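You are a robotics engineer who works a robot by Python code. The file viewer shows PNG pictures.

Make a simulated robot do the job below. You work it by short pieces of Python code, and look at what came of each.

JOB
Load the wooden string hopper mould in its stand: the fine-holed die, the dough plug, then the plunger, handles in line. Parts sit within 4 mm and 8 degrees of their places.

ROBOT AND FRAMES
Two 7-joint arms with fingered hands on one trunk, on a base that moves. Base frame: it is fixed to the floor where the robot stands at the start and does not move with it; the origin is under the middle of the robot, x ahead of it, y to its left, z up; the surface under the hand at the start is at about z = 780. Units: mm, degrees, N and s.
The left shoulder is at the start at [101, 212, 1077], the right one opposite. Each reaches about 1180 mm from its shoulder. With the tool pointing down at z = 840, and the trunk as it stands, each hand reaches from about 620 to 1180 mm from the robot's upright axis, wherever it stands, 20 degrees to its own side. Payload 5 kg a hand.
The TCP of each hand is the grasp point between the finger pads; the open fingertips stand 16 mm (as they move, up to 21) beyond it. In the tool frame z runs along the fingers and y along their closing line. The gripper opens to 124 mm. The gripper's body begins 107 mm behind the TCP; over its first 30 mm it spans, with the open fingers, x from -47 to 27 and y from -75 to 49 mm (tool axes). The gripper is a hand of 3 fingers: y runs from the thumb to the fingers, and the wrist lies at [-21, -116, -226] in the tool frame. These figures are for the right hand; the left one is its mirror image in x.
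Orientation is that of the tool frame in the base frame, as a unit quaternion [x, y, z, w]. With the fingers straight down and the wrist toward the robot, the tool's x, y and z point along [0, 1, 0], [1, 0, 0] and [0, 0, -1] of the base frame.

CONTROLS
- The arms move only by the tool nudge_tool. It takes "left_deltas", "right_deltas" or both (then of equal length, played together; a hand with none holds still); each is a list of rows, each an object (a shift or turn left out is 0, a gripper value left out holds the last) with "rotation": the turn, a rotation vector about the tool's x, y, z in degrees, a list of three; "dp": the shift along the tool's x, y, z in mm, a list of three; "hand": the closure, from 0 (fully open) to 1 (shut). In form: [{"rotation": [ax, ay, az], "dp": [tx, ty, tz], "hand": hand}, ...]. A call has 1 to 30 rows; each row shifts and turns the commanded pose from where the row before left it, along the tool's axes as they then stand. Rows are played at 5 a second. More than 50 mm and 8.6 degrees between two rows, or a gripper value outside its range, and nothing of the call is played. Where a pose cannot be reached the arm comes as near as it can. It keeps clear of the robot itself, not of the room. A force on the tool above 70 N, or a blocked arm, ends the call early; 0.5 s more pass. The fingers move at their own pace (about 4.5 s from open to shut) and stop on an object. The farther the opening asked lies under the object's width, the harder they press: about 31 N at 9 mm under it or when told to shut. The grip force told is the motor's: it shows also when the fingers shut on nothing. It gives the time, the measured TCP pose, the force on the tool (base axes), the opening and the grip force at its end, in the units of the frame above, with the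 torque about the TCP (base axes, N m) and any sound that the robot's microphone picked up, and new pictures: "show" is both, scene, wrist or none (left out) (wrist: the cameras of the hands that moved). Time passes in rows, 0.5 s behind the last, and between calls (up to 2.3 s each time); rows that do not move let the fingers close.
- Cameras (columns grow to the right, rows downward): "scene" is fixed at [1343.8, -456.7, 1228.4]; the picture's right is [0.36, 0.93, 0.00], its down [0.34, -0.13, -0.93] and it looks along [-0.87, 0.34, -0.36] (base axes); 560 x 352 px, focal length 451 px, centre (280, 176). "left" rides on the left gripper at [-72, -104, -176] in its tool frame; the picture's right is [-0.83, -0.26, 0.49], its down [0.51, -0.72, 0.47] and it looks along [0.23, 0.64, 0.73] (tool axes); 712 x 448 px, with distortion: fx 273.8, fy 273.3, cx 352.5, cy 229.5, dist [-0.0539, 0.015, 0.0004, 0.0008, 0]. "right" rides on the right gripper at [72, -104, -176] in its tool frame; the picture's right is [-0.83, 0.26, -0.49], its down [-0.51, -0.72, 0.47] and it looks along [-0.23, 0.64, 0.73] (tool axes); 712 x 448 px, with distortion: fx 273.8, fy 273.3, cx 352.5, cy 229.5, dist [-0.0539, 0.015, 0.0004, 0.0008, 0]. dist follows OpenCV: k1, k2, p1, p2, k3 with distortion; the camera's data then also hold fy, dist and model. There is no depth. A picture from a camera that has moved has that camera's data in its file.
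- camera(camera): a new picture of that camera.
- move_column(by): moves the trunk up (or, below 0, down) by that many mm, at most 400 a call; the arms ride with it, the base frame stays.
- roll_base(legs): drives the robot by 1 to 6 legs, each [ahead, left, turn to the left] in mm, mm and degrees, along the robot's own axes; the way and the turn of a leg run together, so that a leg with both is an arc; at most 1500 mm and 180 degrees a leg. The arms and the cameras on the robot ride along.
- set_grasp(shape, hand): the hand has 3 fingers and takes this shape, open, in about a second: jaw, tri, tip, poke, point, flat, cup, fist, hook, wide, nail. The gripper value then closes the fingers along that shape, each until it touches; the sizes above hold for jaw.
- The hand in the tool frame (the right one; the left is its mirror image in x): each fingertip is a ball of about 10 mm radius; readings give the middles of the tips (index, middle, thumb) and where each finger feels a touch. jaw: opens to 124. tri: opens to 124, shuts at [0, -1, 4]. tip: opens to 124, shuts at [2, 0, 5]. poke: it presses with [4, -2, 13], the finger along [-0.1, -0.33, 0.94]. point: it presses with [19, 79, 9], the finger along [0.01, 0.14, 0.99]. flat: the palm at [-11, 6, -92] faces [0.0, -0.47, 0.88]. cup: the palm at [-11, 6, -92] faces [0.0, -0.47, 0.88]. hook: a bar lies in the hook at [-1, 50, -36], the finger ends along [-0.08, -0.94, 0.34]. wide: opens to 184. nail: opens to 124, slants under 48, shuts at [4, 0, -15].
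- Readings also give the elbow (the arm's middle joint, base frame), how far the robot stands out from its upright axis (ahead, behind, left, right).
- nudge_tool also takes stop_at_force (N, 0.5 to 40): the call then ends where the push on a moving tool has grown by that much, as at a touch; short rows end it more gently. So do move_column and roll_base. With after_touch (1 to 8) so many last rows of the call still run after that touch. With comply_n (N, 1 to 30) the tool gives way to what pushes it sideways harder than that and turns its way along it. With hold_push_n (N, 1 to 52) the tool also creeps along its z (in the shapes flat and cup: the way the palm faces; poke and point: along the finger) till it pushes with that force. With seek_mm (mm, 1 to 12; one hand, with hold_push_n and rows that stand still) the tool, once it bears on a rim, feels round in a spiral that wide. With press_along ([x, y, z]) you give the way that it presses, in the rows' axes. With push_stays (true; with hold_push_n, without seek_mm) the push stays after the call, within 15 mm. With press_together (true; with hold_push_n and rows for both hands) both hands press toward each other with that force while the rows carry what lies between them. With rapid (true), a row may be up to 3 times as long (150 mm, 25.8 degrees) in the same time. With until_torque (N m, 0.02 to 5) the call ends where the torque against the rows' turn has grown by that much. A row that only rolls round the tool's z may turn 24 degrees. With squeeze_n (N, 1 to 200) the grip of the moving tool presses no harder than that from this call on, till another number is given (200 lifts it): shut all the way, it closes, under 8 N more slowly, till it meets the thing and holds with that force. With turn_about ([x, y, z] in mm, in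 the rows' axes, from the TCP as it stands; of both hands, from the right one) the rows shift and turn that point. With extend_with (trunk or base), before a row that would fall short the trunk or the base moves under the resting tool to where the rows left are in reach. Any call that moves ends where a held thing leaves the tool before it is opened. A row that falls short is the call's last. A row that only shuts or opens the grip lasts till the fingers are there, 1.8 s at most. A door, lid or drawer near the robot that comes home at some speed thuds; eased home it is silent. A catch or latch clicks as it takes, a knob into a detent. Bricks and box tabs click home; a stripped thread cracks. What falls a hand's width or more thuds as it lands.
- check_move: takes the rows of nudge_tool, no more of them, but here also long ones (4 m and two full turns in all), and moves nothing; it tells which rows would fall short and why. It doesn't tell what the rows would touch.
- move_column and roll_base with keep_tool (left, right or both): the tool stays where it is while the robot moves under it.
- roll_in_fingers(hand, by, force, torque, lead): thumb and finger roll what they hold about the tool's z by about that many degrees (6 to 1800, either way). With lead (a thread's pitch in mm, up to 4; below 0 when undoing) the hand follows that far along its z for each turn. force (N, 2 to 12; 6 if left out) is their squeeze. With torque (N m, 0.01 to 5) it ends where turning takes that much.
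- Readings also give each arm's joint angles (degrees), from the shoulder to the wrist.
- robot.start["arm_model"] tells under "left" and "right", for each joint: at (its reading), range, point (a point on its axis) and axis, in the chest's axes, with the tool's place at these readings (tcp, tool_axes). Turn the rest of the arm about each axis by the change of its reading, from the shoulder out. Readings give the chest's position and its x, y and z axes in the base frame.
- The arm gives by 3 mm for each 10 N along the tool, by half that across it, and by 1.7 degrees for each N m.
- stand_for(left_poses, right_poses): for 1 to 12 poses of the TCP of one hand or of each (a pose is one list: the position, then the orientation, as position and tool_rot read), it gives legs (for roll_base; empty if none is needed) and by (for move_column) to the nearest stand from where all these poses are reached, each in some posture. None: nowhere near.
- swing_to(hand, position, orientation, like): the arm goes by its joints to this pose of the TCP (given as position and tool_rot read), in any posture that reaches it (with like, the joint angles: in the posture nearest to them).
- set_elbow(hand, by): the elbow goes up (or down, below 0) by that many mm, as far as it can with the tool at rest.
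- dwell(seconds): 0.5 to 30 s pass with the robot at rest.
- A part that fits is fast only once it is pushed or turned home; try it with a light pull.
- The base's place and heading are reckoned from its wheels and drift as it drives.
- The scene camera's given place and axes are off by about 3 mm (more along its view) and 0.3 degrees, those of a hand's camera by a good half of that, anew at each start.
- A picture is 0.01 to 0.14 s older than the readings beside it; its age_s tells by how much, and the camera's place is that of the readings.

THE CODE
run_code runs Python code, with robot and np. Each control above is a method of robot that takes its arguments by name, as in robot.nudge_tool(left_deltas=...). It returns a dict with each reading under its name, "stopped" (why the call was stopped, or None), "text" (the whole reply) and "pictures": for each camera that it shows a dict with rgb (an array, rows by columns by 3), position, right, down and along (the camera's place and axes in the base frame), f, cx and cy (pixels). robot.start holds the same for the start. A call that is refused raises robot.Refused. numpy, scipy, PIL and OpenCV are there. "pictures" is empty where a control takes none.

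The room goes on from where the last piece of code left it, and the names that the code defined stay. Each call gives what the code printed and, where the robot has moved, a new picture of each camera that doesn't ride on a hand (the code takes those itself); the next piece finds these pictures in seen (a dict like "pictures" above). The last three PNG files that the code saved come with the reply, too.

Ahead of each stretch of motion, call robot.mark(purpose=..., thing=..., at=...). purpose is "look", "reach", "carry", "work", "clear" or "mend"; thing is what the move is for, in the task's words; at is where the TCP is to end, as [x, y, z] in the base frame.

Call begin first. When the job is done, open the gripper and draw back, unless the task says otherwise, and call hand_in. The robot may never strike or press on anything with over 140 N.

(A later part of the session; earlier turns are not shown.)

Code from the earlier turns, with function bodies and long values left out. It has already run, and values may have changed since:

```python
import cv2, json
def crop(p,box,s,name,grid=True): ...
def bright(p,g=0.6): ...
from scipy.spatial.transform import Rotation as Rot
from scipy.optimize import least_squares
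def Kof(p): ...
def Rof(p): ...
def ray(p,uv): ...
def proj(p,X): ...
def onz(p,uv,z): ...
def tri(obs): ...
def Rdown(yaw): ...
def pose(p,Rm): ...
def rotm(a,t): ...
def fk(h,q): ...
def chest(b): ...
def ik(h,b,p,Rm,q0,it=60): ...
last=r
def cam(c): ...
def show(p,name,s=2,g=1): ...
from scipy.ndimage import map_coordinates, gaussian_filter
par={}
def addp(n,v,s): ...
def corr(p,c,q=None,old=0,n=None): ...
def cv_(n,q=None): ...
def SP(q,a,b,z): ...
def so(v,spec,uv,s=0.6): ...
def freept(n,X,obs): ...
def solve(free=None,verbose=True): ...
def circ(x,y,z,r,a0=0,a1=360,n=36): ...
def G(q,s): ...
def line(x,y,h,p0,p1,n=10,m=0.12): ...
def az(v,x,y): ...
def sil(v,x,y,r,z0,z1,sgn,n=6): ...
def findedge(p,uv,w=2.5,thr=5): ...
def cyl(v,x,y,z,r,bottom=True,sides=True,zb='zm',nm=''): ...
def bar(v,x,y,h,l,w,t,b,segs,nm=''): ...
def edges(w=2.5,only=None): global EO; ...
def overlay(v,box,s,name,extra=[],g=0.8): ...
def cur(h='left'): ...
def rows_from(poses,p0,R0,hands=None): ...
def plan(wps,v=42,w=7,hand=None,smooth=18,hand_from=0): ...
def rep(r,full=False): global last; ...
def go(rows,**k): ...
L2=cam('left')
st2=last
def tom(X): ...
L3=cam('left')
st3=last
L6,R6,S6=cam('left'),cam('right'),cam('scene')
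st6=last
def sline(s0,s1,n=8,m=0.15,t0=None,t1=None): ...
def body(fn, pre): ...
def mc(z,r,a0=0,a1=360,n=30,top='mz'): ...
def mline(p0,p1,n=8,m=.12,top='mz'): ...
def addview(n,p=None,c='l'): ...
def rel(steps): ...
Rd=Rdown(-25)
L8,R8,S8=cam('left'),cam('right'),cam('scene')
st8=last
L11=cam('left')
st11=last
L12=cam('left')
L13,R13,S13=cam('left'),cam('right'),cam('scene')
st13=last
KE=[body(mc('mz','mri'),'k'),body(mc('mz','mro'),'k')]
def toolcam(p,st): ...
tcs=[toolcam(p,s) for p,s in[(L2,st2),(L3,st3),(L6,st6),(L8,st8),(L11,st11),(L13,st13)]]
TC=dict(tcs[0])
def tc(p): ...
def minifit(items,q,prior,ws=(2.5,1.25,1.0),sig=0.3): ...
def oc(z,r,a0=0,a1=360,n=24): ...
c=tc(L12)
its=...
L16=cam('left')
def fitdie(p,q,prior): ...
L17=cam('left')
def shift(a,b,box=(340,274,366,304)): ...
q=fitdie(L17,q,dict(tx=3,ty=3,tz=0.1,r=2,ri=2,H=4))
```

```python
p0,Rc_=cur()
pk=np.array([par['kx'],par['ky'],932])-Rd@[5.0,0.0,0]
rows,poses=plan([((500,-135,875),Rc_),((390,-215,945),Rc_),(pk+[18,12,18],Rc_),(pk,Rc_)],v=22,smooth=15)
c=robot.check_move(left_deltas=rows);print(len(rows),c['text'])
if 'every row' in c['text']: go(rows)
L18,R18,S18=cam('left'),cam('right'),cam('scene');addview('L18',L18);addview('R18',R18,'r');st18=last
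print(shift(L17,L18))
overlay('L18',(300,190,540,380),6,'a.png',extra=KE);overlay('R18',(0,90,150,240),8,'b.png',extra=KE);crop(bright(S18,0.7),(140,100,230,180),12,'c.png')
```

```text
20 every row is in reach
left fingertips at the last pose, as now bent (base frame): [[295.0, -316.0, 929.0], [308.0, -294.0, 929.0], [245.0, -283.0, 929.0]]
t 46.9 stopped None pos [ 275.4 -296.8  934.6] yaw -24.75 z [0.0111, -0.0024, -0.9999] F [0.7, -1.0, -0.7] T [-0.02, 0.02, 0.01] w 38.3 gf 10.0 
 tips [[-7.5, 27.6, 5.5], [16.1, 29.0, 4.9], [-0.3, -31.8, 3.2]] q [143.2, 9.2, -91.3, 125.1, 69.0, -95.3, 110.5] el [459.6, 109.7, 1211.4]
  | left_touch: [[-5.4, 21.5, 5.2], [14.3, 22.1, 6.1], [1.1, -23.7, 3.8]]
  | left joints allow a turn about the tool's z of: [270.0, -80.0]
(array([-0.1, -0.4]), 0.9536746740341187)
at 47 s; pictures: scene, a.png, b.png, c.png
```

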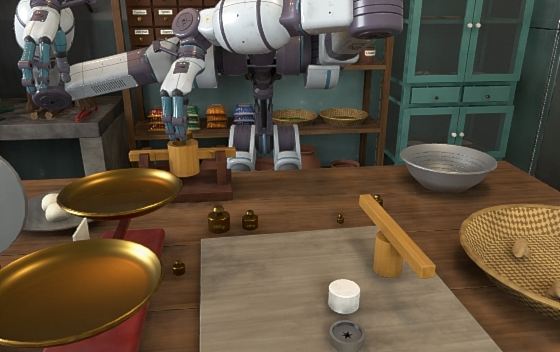

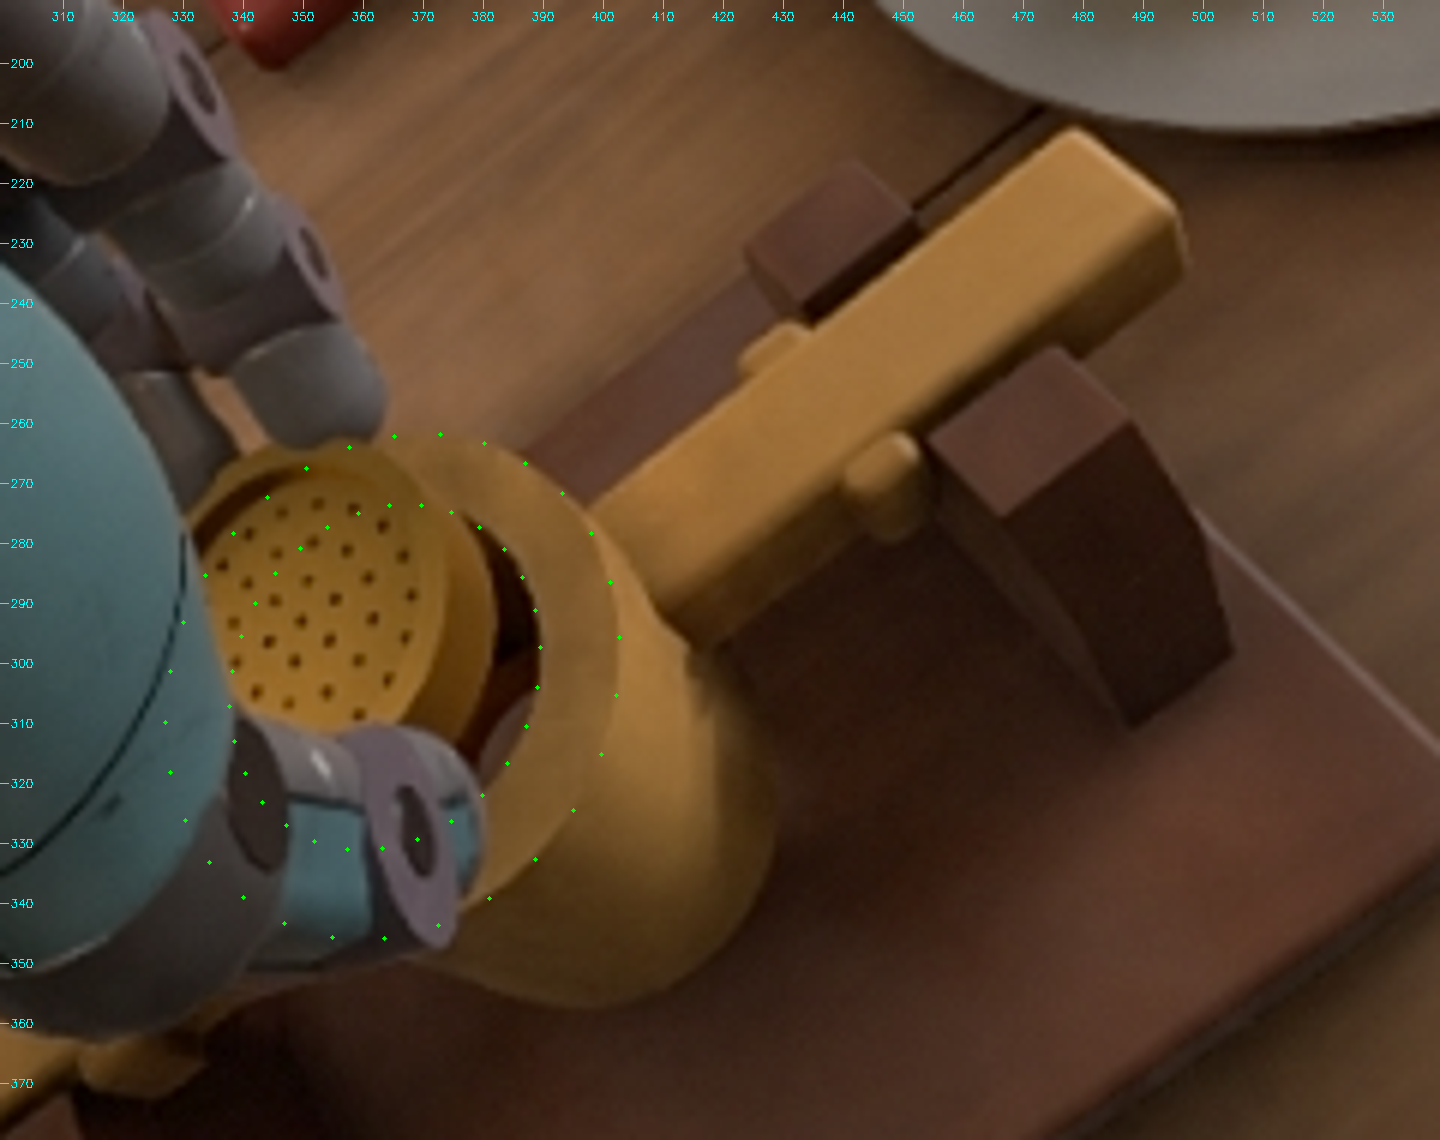

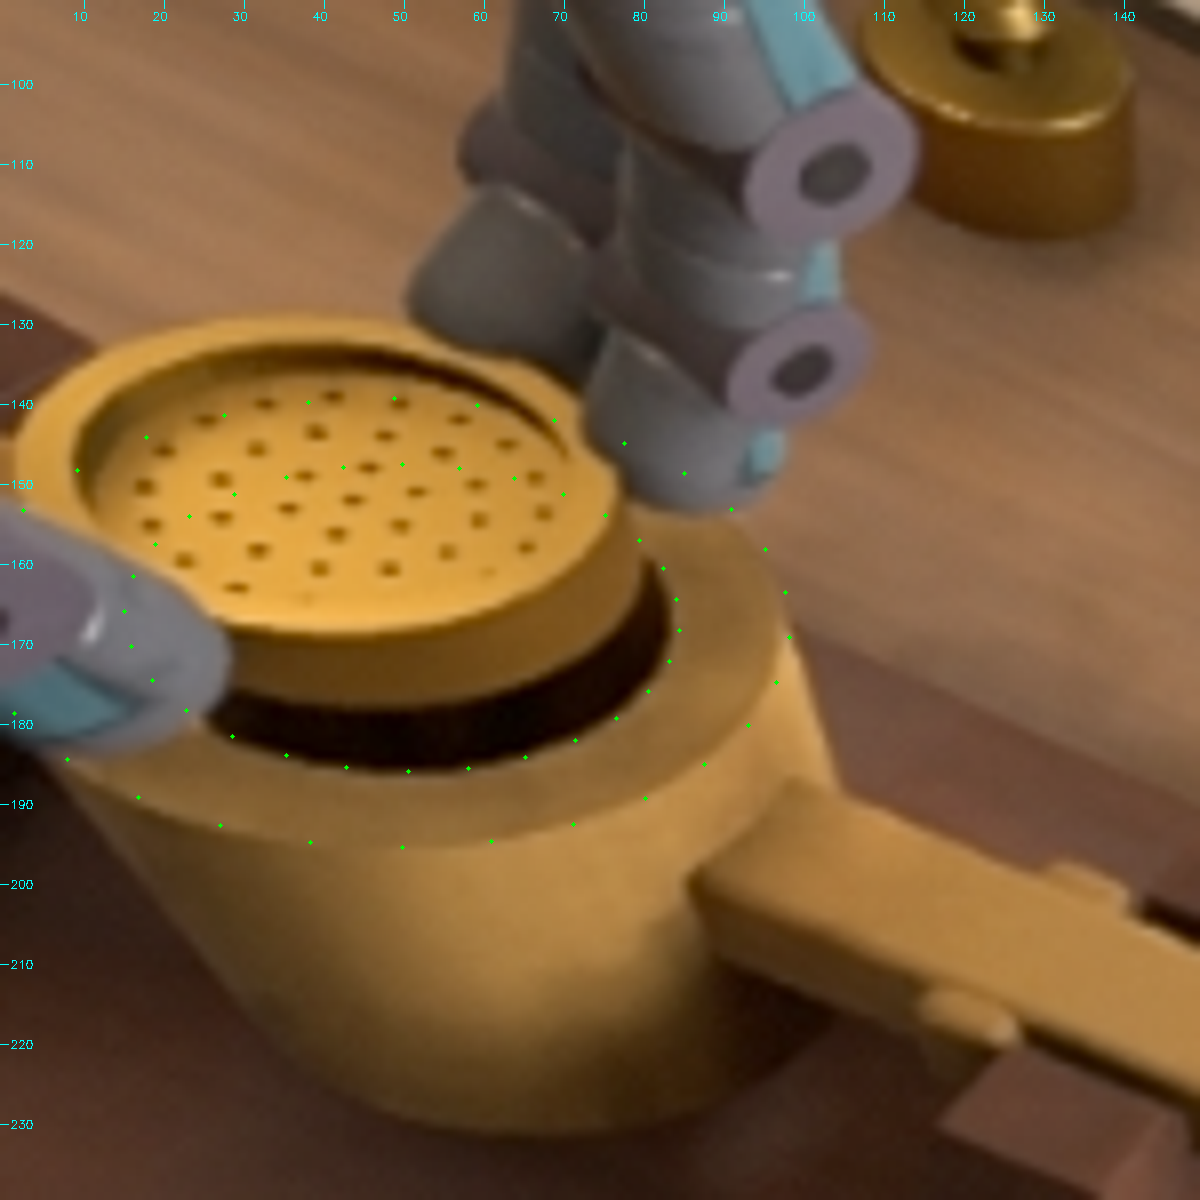

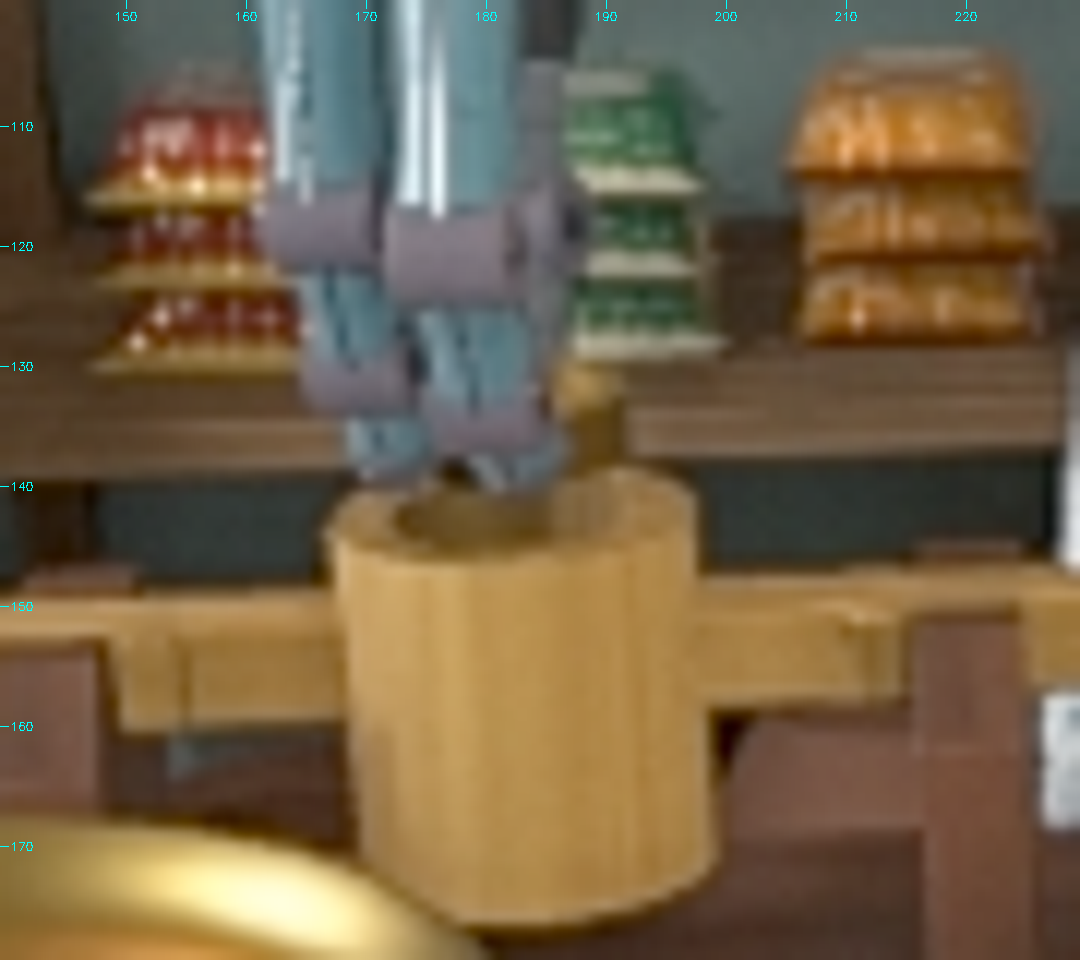

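```python
def lin(p):
    o=dict(p);o['rgb']=255*(p['rgb']/255.)**2.0*1.5;return o
def adj(c,q,n):
    o=dict(c);Rc=Rof(c).T;o['position']=c['position']+[q[n+'tx'],q[n+'ty'],q[n+'tz']]
    o['right'],o['down'],o['along']=(Rc@cv2.Rodrigues(np.radians([q[n+'rx'],q[n+'ry'],q[n+'rz']]))[0]).T;return o
def relfit(cams,items,q,prior,ws=(2.0,1.25,1.0),sig=0.25,pts=None,verbose=True):
    q=dict(q);prior=dict(prior);shown=list(prior)
    for n in cams:
        for k in'xyz':q[n+'t'+k]=0.;q[n+'r'+k]=0.;prior[n+'t'+k]=0.7;prior[n+'r'+k]=0.15
    names=list(prior);q0=dict(q);lc={n:lin(c) for n,c in cams.items()}
    for it,w in enumerate(ws):
        cs={n:adj(c,q,n) for n,c in lc.items()}
        E=[(n,fn)+findedge(cs[n],proj(cs[n],fn(q)),w,2.5) for n,fn in items];E=[e for e in E if len(e[2])]
        PT=pts(cs,q) if(pts and it>0) else []
        def f(x):
            qq=dict(q);qq.update(zip(names,x));cs={n:adj(c,qq,n) for n,c in cams.items()}
            return np.concatenate([[(qq[n]-q0[n])/prior[n] for n in names]]+[((proj(cs[n],fn(qq)[i])-uv)*nr).sum(1)/sig for n,fn,i,uv,nr in E]+[(proj(cs[n],fn(qq)[i])-uv).ravel()/sig for n,fn,i,uv in PT])
        r=least_squares(f,[q[n] for n in names],loss='soft_l1');q.update(zip(names,r.x))
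    sd=dict(zip(names,np.sqrt(np.diag(np.linalg.inv(r.jac.T@r.jac)))))
    if verbose:print('rms',np.sqrt((r.fun**2).mean()).round(2),len(r.fun),' '.join(f'{n}={q[n]:.2f}({sd[n]:.2f})' for n in shown))
    return q,{n:adj(c,q,n) for n,c in cams.items()}
MK=[('L',body(f,'k')) for f in[mc('mz','mri',140,205,14),mc('mz','mro',200,228,6),mc('zm','mro',80,150,10),mline((-40,'-mw','mt'),(-64,'-mw','mt')),mline((-83,'-mw','mt'),('-ml','-mw','mt')),mline((-112,'mw','mb'),('-ml','mw','mb'),4),mline(('-ml','-mw','mt'),('-ml','mw','mt'),5,.25)]]
MK+=[('R',body(f,'k')) for f in[mc('mz','mri',115,225,24),mc('mz','mro',120,200,12),mc('zm','mro',90,160,12),mline((-40,'-mw','mt'),(-64,'-mw','mt')),mline((-105,'-mw','mt'),('-ml','-mw','mt')),mline(('-ml','-mw','mb'),('-ml','mw','mb'),5,.25)]]
# die frame: origin at bottom centre, same heading as the mould
DI=[('L',body(f,'g')) for f in[oc(0,'r',150,208,16),oc('H','r',140,195,12),oc('H','ri',265,305,8)]]+[('R',body(f,'g')) for f in[oc(0,'r',118,220,24),oc('H','r',130,225,16),oc('H','r',320,375,12),oc('H','ri',265,400,24)]]
def holes(q):
    out=[[0,0,q['hz_']]]
    for k in(1,2,3):
        for j in range(6*k):
            t=np.radians(q['hp']+360*j/(6*k));out.append([k*q['hr']*np.cos(t),k*q['hr']*np.sin(t),q['hz_']])
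    return np.array(out)
Q=dict(par);Q.update(gx=277.5,gy=-292,gz=918,gh=76,ga=0,gb=0,r=24.3,ri=20.4,H=14,hz_=9.5,hr=5.2,hp=0)
cams={'L':corr(L18,'l'),'R':corr(R18,'r')}
Q,cs=relfit(cams,MK+DI,Q,dict(gx=5,gy=5,gz=5,ga=2,gb=2,r=1,ri=1,H=1,mri=1))
Gb=lambda X,q:(X-[q['gx'],q['gy'],q['gz']])@rotm([0,0,1],np.radians(q['gh']))
for uv in[(43.6,152),(51.5,151),(59,150),(66.5,149.2)]:
    X=Gb(onz(cs['R'],uv,Q['gz']+9.5),Q);print(X,np.degrees(np.arctan2(X[1],X[0])))
overlay(cs['L'],(320,240,440,365),9,'a.png',extra=[f(Q) for n,f in MK+DI if n=='L']);overlay(cs['R'],(0,110,130,240),9,'b.png',extra=[f(Q) for n,f in MK+DI if n=='R'])
```

```text
rms 0.78 244 gx=276.51(0.21) gy=-292.99(0.16) gz=919.63(0.27) ga=0.43(0.32) gb=-0.20(0.29) r=23.81(0.10) ri=20.06(0.08) H=14.15(0.15) mri=24.84(0.08)
[-0.48  0.26  9.5 ] 151.71575993679292
[-3.75 -4.18  9.5 ] -131.8864384669347
[-6.92 -8.56  9.5 ] -128.94257959828258
[-10.35 -12.86   9.5 ] -128.8313123507004
at 47 s; pictures: a.png, b.png
```

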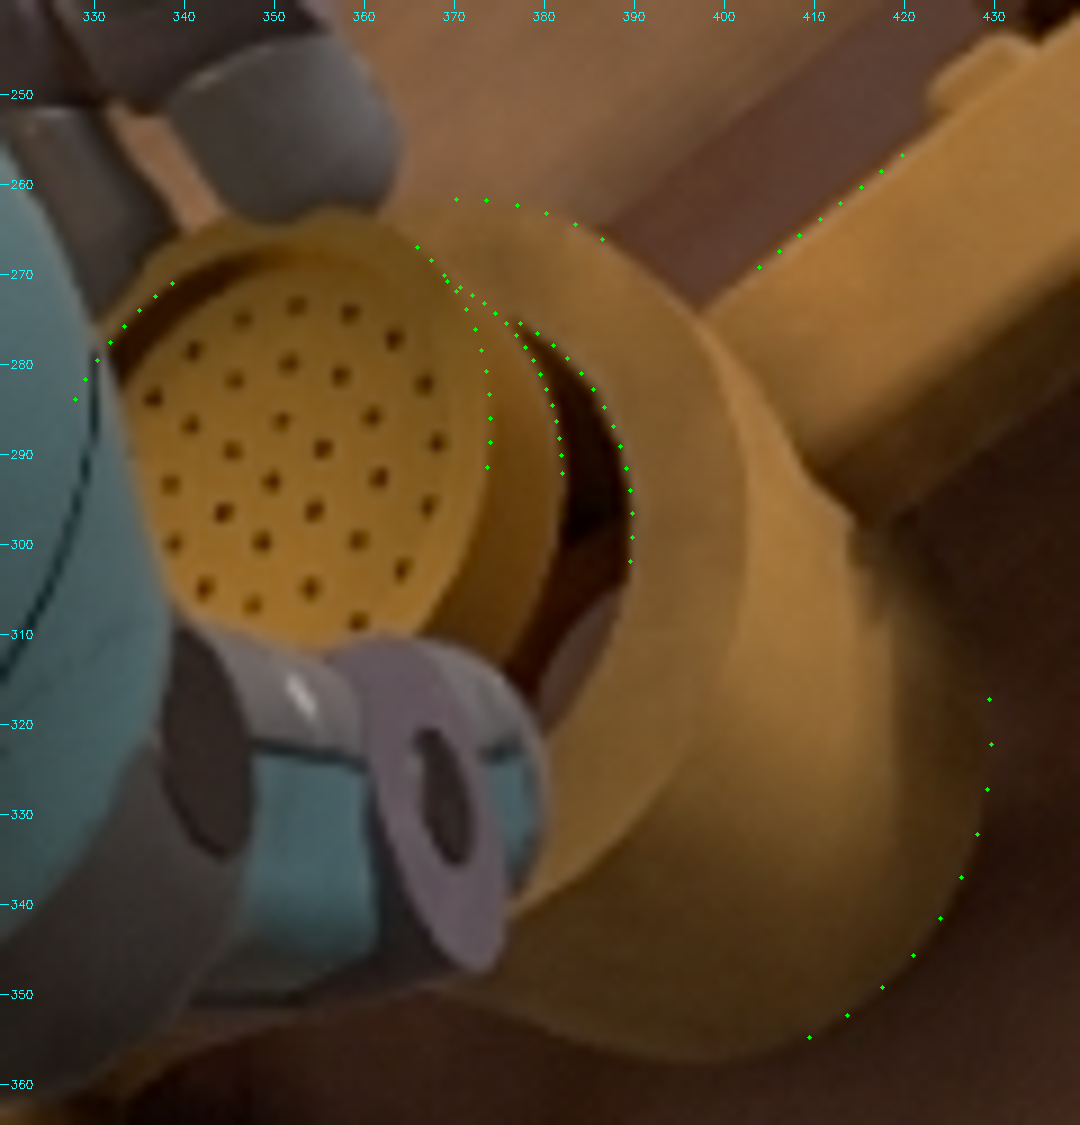

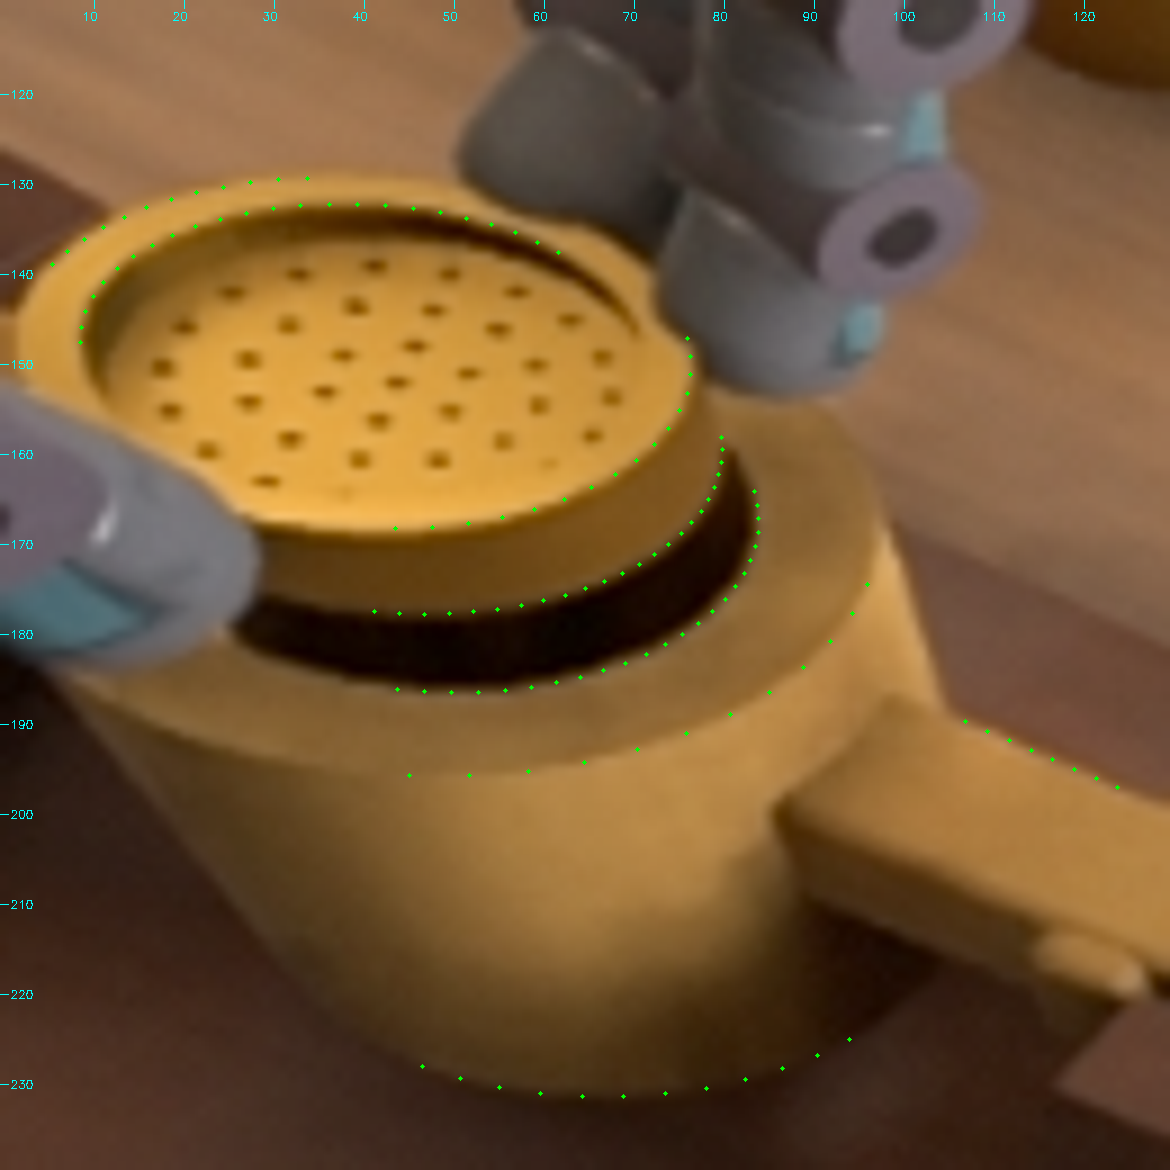

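```python
MK[0]=('L',body(mc('mz','mri',115,185,16),'k'));MK[1]=('L',body(mc('mz','mro',200,228,6),'k'))
MK[7]=('R',body(mc('mz','mri',95,205,24),'k'))
DI=[('L',body(f,'g')) for f in[oc(0,'r',118,178,16),oc('H','r',108,175,14),oc('H','ri',240,282,10),oc('H','r',205,215,3),oc('H','r',252,260,3)]]+[('R',body(f,'g')) for f in[oc(0,'r',100,205,24),oc('H','r',105,215,20),oc('H','r',305,370,12),oc('H','ri',255,400,24)]]
def holepts(cs,q):
    out=[];fn=body(holes,'g')
    for n,c in cs.items():
        g=np.log(c['rgb'].sum(2)+10);d=gaussian_filter(g,2.0)-gaussian_filter(g,0.6);uv=proj(c,fn(q));idx=[];o=[]
        for i,u in enumerate(uv):
            if n=='L' and(u[0]<338 or u[1]>306):continue
            xs,ys=np.meshgrid(u[0]+np.arange(-1.5,1.51,.05),u[1]+np.arange(-1.5,1.51,.05));v=map_coordinates(d,[ys,xs],order=3,prefilter=False)
            j=np.unravel_index(v.argmax(),v.shape)
            if v[j]>0.12 and 0<j[0]<60 and 0<j[1]<60:idx.append(i);o.append([xs[j],ys[j]])
        if idx:out.append((n,fn,np.array(idx),np.array(o)))
    return out
Q.update(hp=-127,hr=5.45,hz_=10)
Q,cs=relfit(cams,MK+DI,Q,dict(gx=5,gy=5,gz=5,ga=2,gb=2,r=1,ri=1,H=1,mri=1,hp=5,hr=.5,hz_=2),pts=holepts)
print('offset',Q['gx']-Q['kx'],Q['gy']-Q['ky'],Q['gz']-Q['kz'])
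go(rel([((-0.1,0,-2),0),((-0.1,0,-3),0),((0,0,-2.5),0),((0,0,-1.5),0)]))
def look_die(dz):
    global Q,cs,Lx,Rx
    Lx,Rx=cam('left'),cam('right');Q['gz']+=dz
    Q,cs=relfit({'L':corr(Lx,'l'),'R':corr(Rx,'r')},MK+DI,Q,dict(gx=5,gy=5,gz=5,ga=2,gb=2,hp=5),pts=holepts,ws=(1.25,1.25,1.0))
    print('offset',np.array([Q['gx']-Q['kx'],Q['gy']-Q['ky'],Q['gz']-Q['kz']]),shift(L18,Lx))
    overlay(cs['L'],(320,240,440,365),9,'a.png',extra=[f(Q) for n,f in MK+DI if n=='L']);overlay(cs['R'],(0,110,130,240),9,'b.png',extra=[f(Q) for n,f in MK+DI if n=='R'])
look_die(last['left_position'][2]-st18['left_position'][2]);st19=last
```

```text
rms 0.44 384 gx=276.59(0.20) gy=-292.94(0.14) gz=919.62(0.27) ga=0.24(0.19) gb=0.54(0.23) r=24.04(0.08) ri=20.17(0.07) H=13.92(0.12) mri=24.87(0.08) hp=-126.74(0.16) hr=5.46(0.02) hz_=8.49(0.12)
offset 0.35321447227397584 0.1079222892207099 12.294927866043963
t 48.1 stopped None pos [ 276.6 -296.7  924.8] yaw -24.91 z [0.0104, -0.0052, -0.9999] F [-0.2, 0.3, -0.4] T [-0.02, 0.01, 0.01] w 38.3 gf 9.6 
 tips [[-7.5, 27.6, 5.5], [16.1, 29.0, 4.9], [-0.3, -31.8, 3.2]] q [142.5, 9.1, -92.0, 125.2, 68.1, -95.1, 110.9] el [462.0, 109.3, 1203.2]
  | left_touch: [[-4.0, 21.2, 5.2], [14.2, 21.1, 5.3], [0.9, -24.3, 3.8]]
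  | left joints allow a turn about the tool's z of: [270.0, -80.0]
rms 0.46 380 gx=276.46(0.15) gy=-293.09(0.09) gz=910.18(0.21) ga=0.39(0.19) gb=0.46(0.18) hp=-126.83(0.16)
offset [ 0.22 -0.04  2.85] (array([0., 0.]), 0.996354341506958)
at 48 s; pictures: scene, a.png, b.png
```

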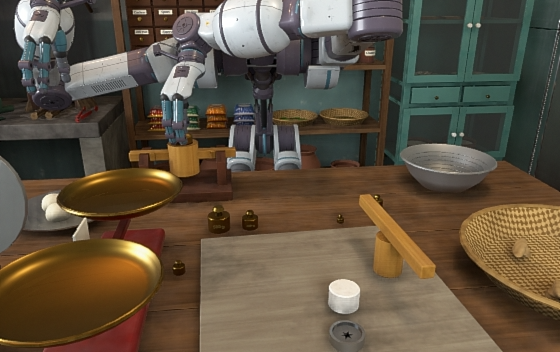

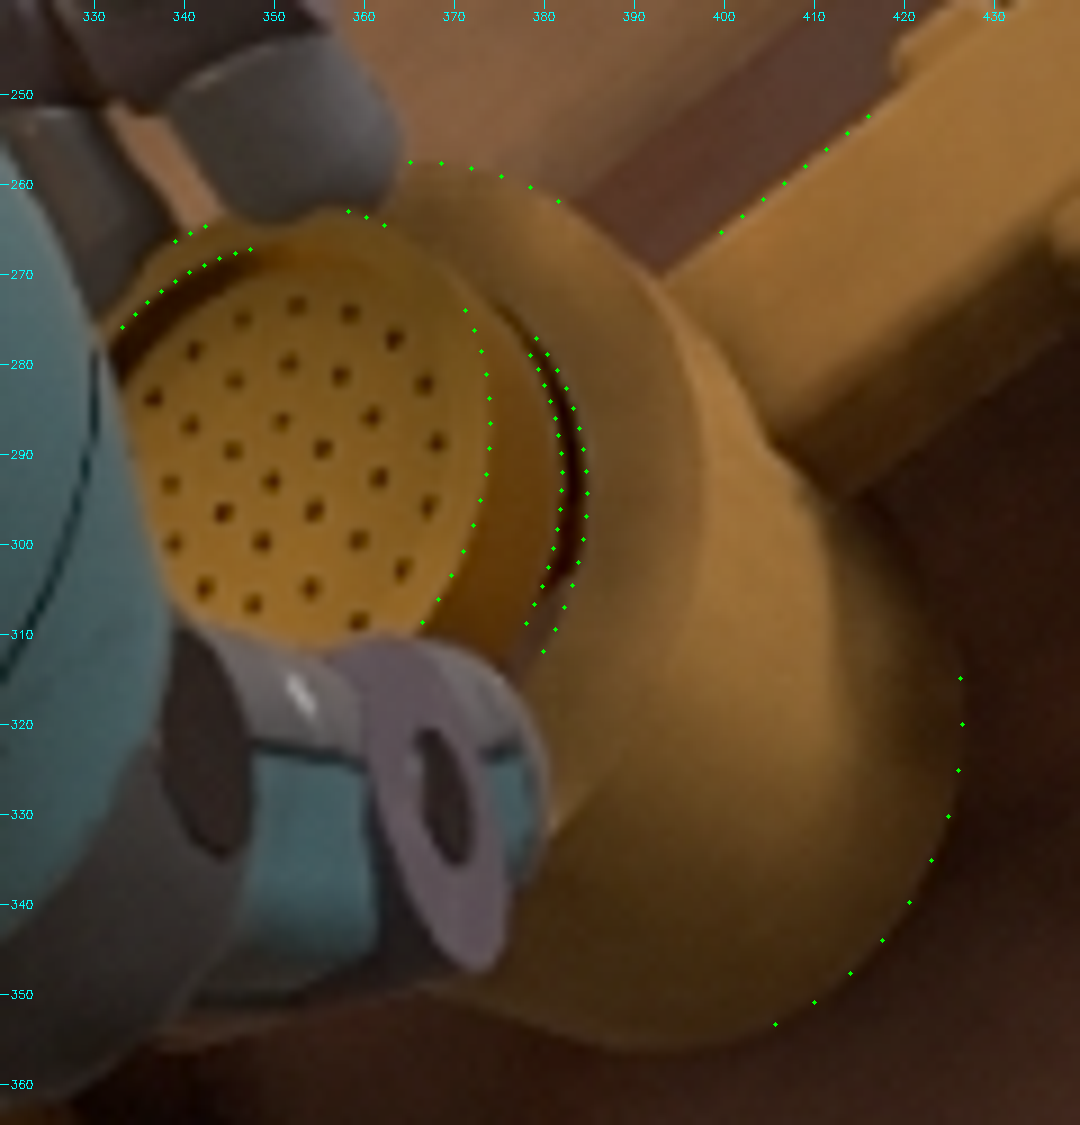

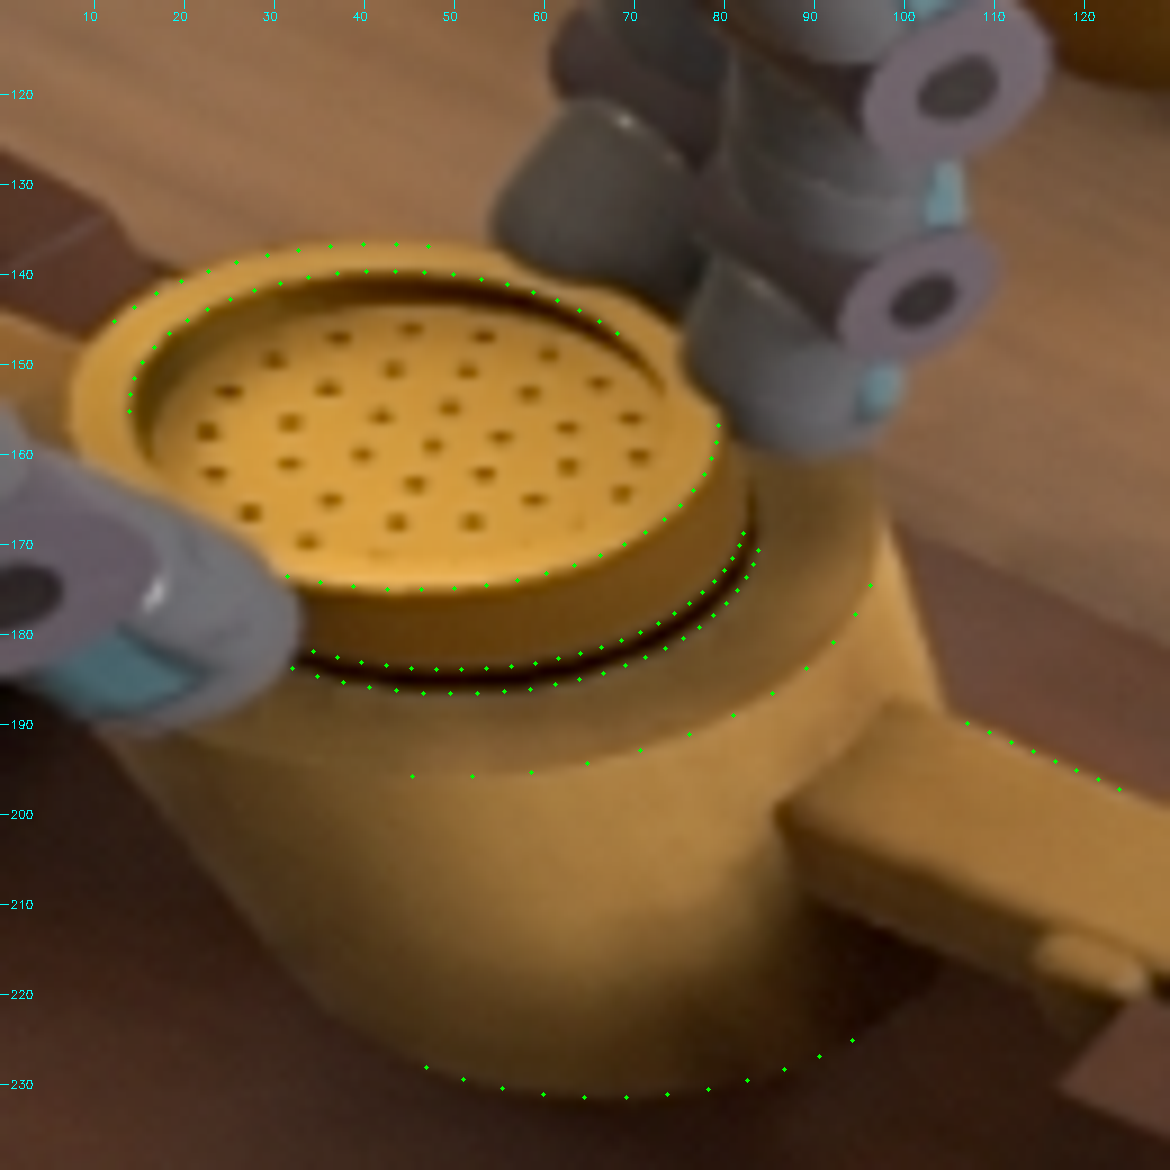

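```python
go(rel([((0,0,-0.8),0)]*5),stop_at_force=2.5)
DI=[k for i,k in enumerate(DI) if i not in(0,5)];MK0=list(MK);MK=[k for i,k in enumerate(MK) if i not in(0,7)]
look_die(-3.8);st20=last
```

```text
t 49.3 stopped None pos [ 273.3 -296.8  921.1] yaw -24.91 z [0.0104, -0.0052, -0.9999] F [-0.3, 0.0, 0.3] T [-0.03, -0.01, 0.02] w 39.2 gf 9.8 
 tips [[-8.2, 27.3, 5.4], [14.1, 28.5, 5.4], [-0.5, -32.2, 3.9]] q [142.3, 9.0, -92.2, 125.4, 67.7, -95.1, 111.1] el [461.0, 107.2, 1204.9]
  | left_touch: [[-5.7, 21.6, 7.0], [12.9, 22.0, 4.8], [1.9, -24.2, 4.3]]
  | left joints allow a turn about the tool's z of: [270.0, -80.0]
rms 0.43 302 gx=275.87(0.23) gy=-292.60(0.13) gz=906.75(0.29) ga=-0.51(0.21) gb=-0.25(0.20) hp=-127.57(0.16)
offset [-0.36  0.45 -0.58] (array([-0.1,  0.3]), 0.9469279646873474)
at 49 s; pictures: scene, a.png, b.png
```

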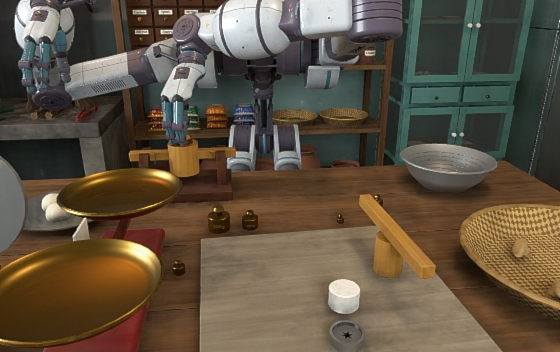

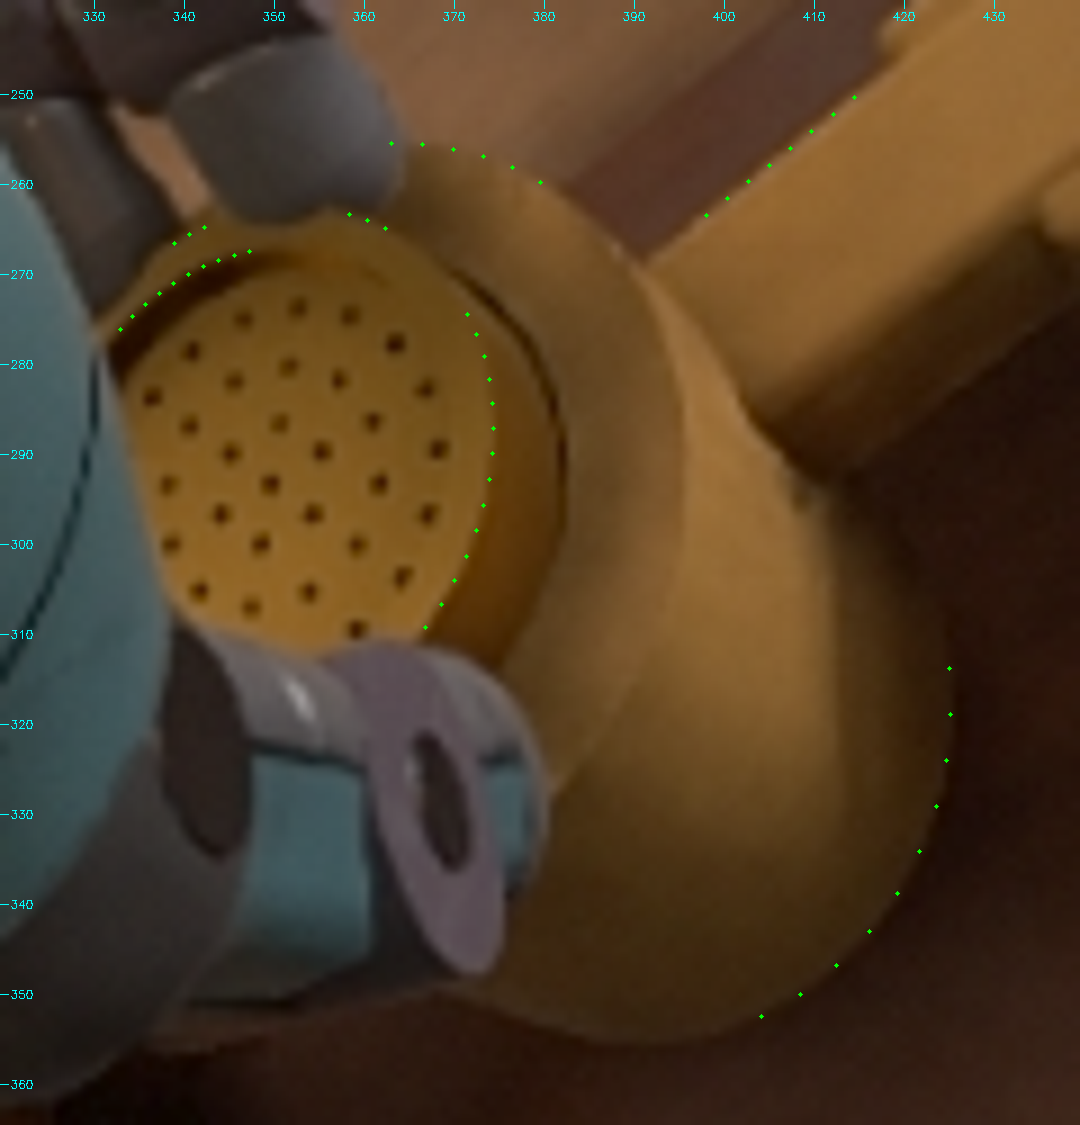

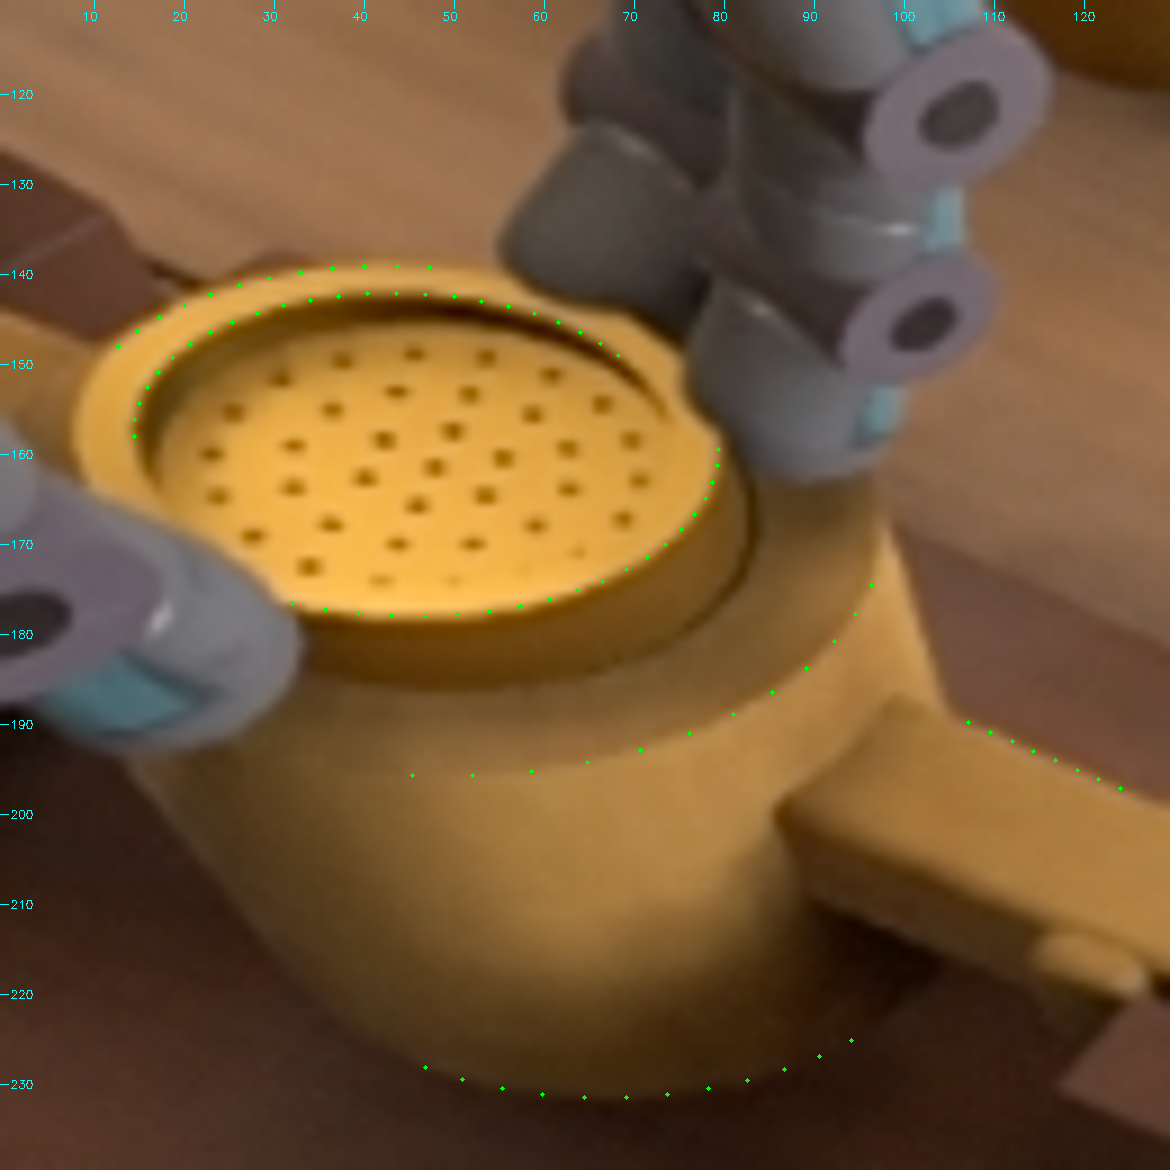

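```python
robot.mark(purpose='clear',thing='fine-holed die',at=[float(v) for v in last['left_position']])
go([{'hand':0.52}])
L21,R21=cam('left'),cam('right')
crop(bright(L21,.5),(310,230,440,365),8,'a.png');crop(bright(R21,.6),(0,110,130,240),8,'b.png')
```

```text
t 50.7 stopped None pos [ 274.4 -296.7  920.4] yaw -24.91 z [0.011, -0.0024, -0.9999] F [0.0, 0.2, -0.1] T [0.0, 0.0, -0.01] w 60.1 gf 0.0 
 tips [[-9.4, 40.3, 5.6], [16.0, 40.4, 5.2], [-0.1, -40.3, 4.2]] q [142.2, 9.0, -92.3, 125.4, 67.6, -95.1, 111.2] el [460.1, 106.2, 1203.5]
  | left_mean force: [-0.11, 0.22, 0.83]
  | right_mean force: [-0.17, -0.05, -0.06]
  | left joints allow a turn about the tool's z of: [270.0, -80.0]
at 51 s; pictures: scene, a.png, b.png
```

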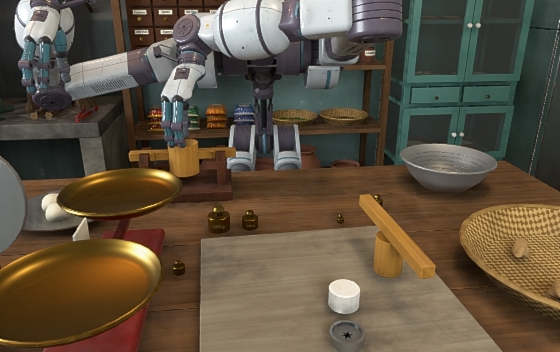

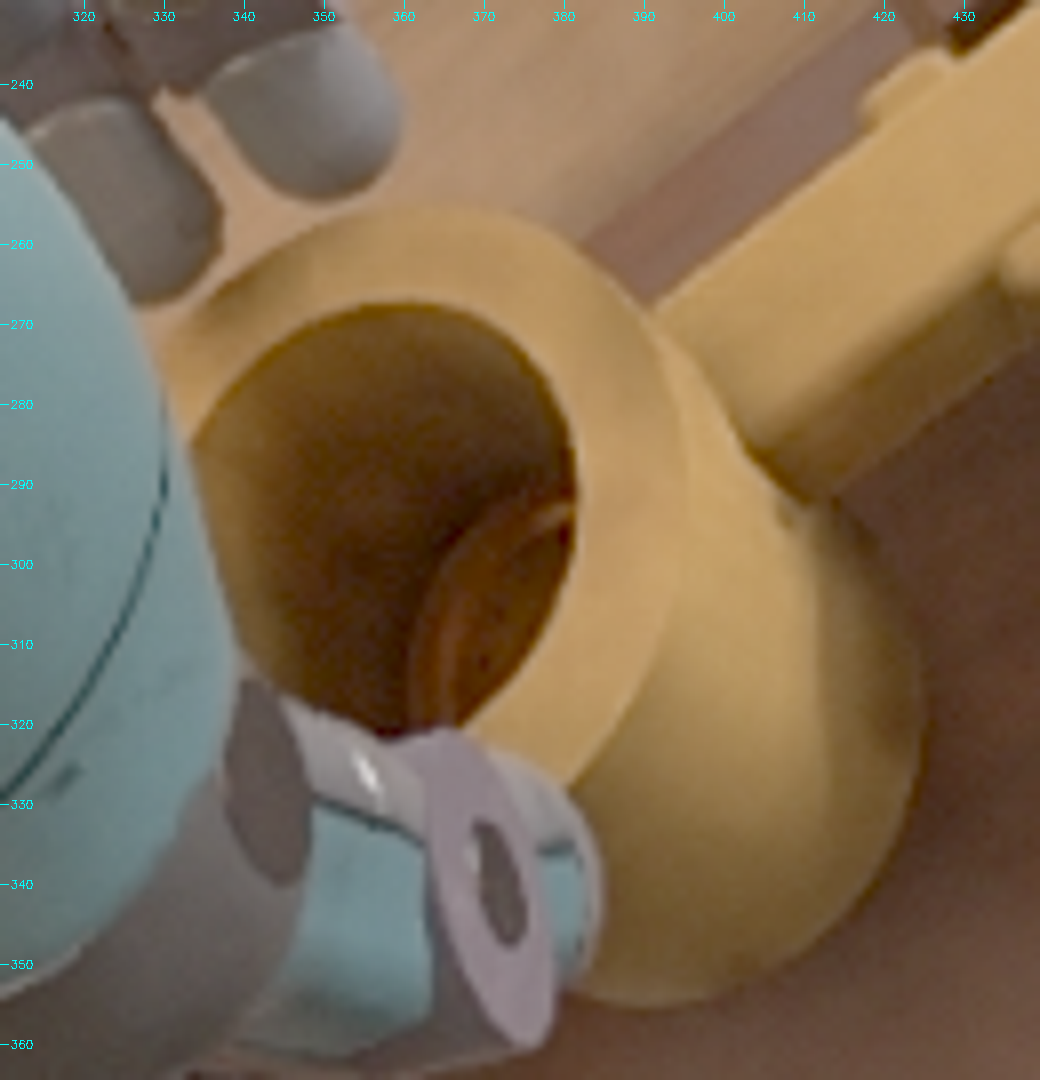

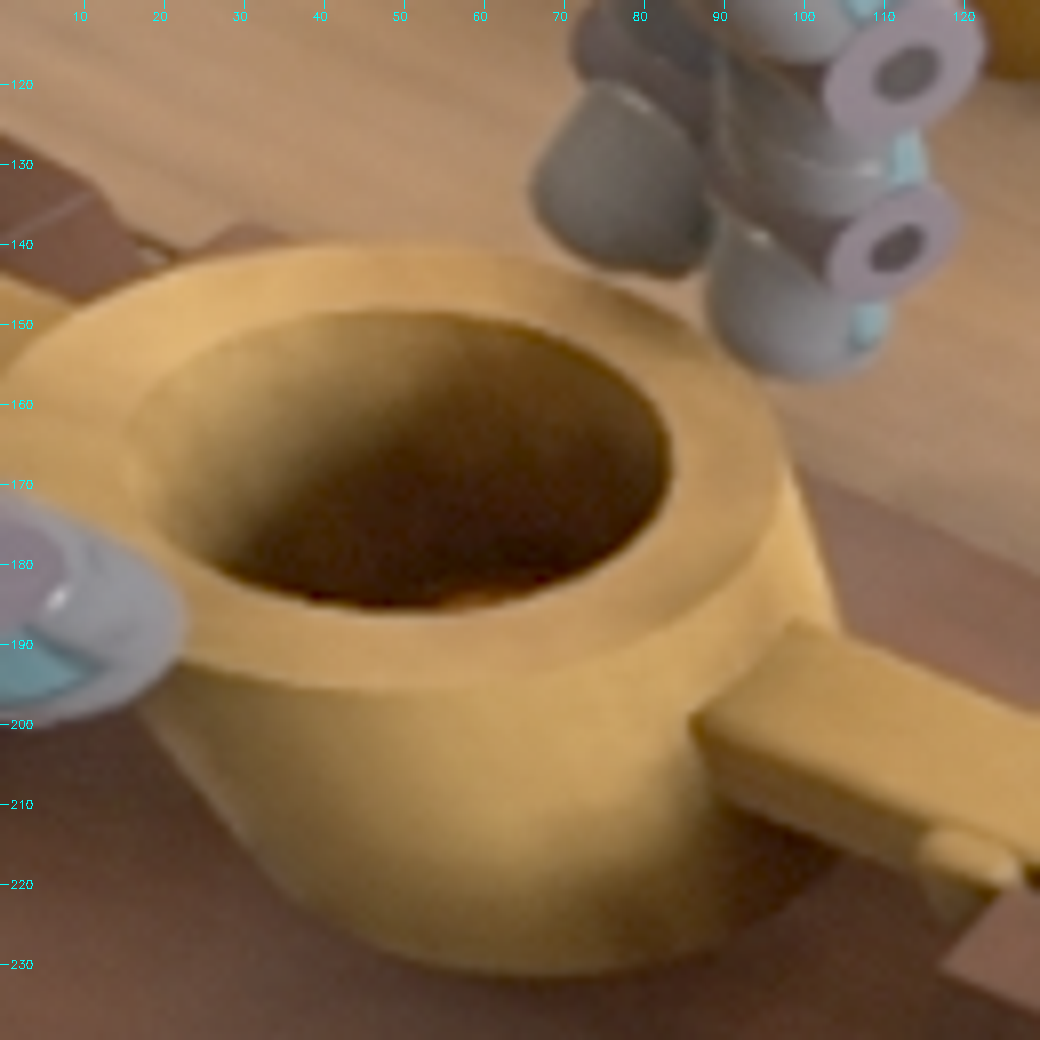

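```python
def depth_on_wall(c,uv,cx,cy,ztop,r):
    o,v=ray(c,uv);o2=o[:2]-[cx,cy];a=v[:2]@v[:2];b=2*o2@v[:2];cc=o2@o2-r*r;t=(-b+np.sqrt(b*b-4*a*cc))/2/a;X=o+t*v
    return round(ztop-X[2],1),round(np.degrees(np.arctan2(X[1]-cy,X[0]-cx)))
print('ledge',[depth_on_wall(cv_('L3'),uv,par['m2x'],par['m2y'],par['mz'],24.85) for uv in[(403,277),(407,266),(416,258.5),(426,255.5)]])
MK=list(MK0);MKf=MK+[('L',body(mc('mz','mri',190,280,16),'k')),('R',body(mc('mz','mri',205,330,16),'k'))]
Q2,cs=relfit({'L':corr(L21,'l'),'R':corr(R21,'r')},MKf,Q,dict(mri=1))
print('die top',[depth_on_wall(cs['L'],uv,Q['kx'],Q['ky'],Q['kz'],24.1) for uv in[(361,318),(361.3,309),(364.5,300.5),(370,294),(376,290.5)]],depth_on_wall(cs['R'],(59,183),Q['kx'],Q['ky'],Q['kz'],24.1))
overlay(cs['L'],(345,275,395,330),18,'a.png',extra=[body(oc(-55,24.1,0,360,60),'k')(Q),body(oc(-55,20.2,0,360,60),'k')(Q)],g=.45)
overlay(cv_('L3'),(385,235,445,295),15,'b.png',extra=[oc(-69,24.85,0,360,60)(Q)+[par['m2x'],par['m2y'],par['mz']]],g=.5)
```

```text
ledge [(np.float64(68.8), -39), (np.float64(66.8), -64), (np.float64(67.7), -90), (np.float64(69.3), -112)]
rms 0.53 163 mri=24.71(0.05)
die top [(np.float64(56.7), 52), (np.float64(55.9), 31), (np.float64(55.3), 10), (np.float64(55.2), -11), (np.float64(55.8), -28)] (np.float64(59.1), 41)
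at 51 s; pictures: a.png, b.png
```

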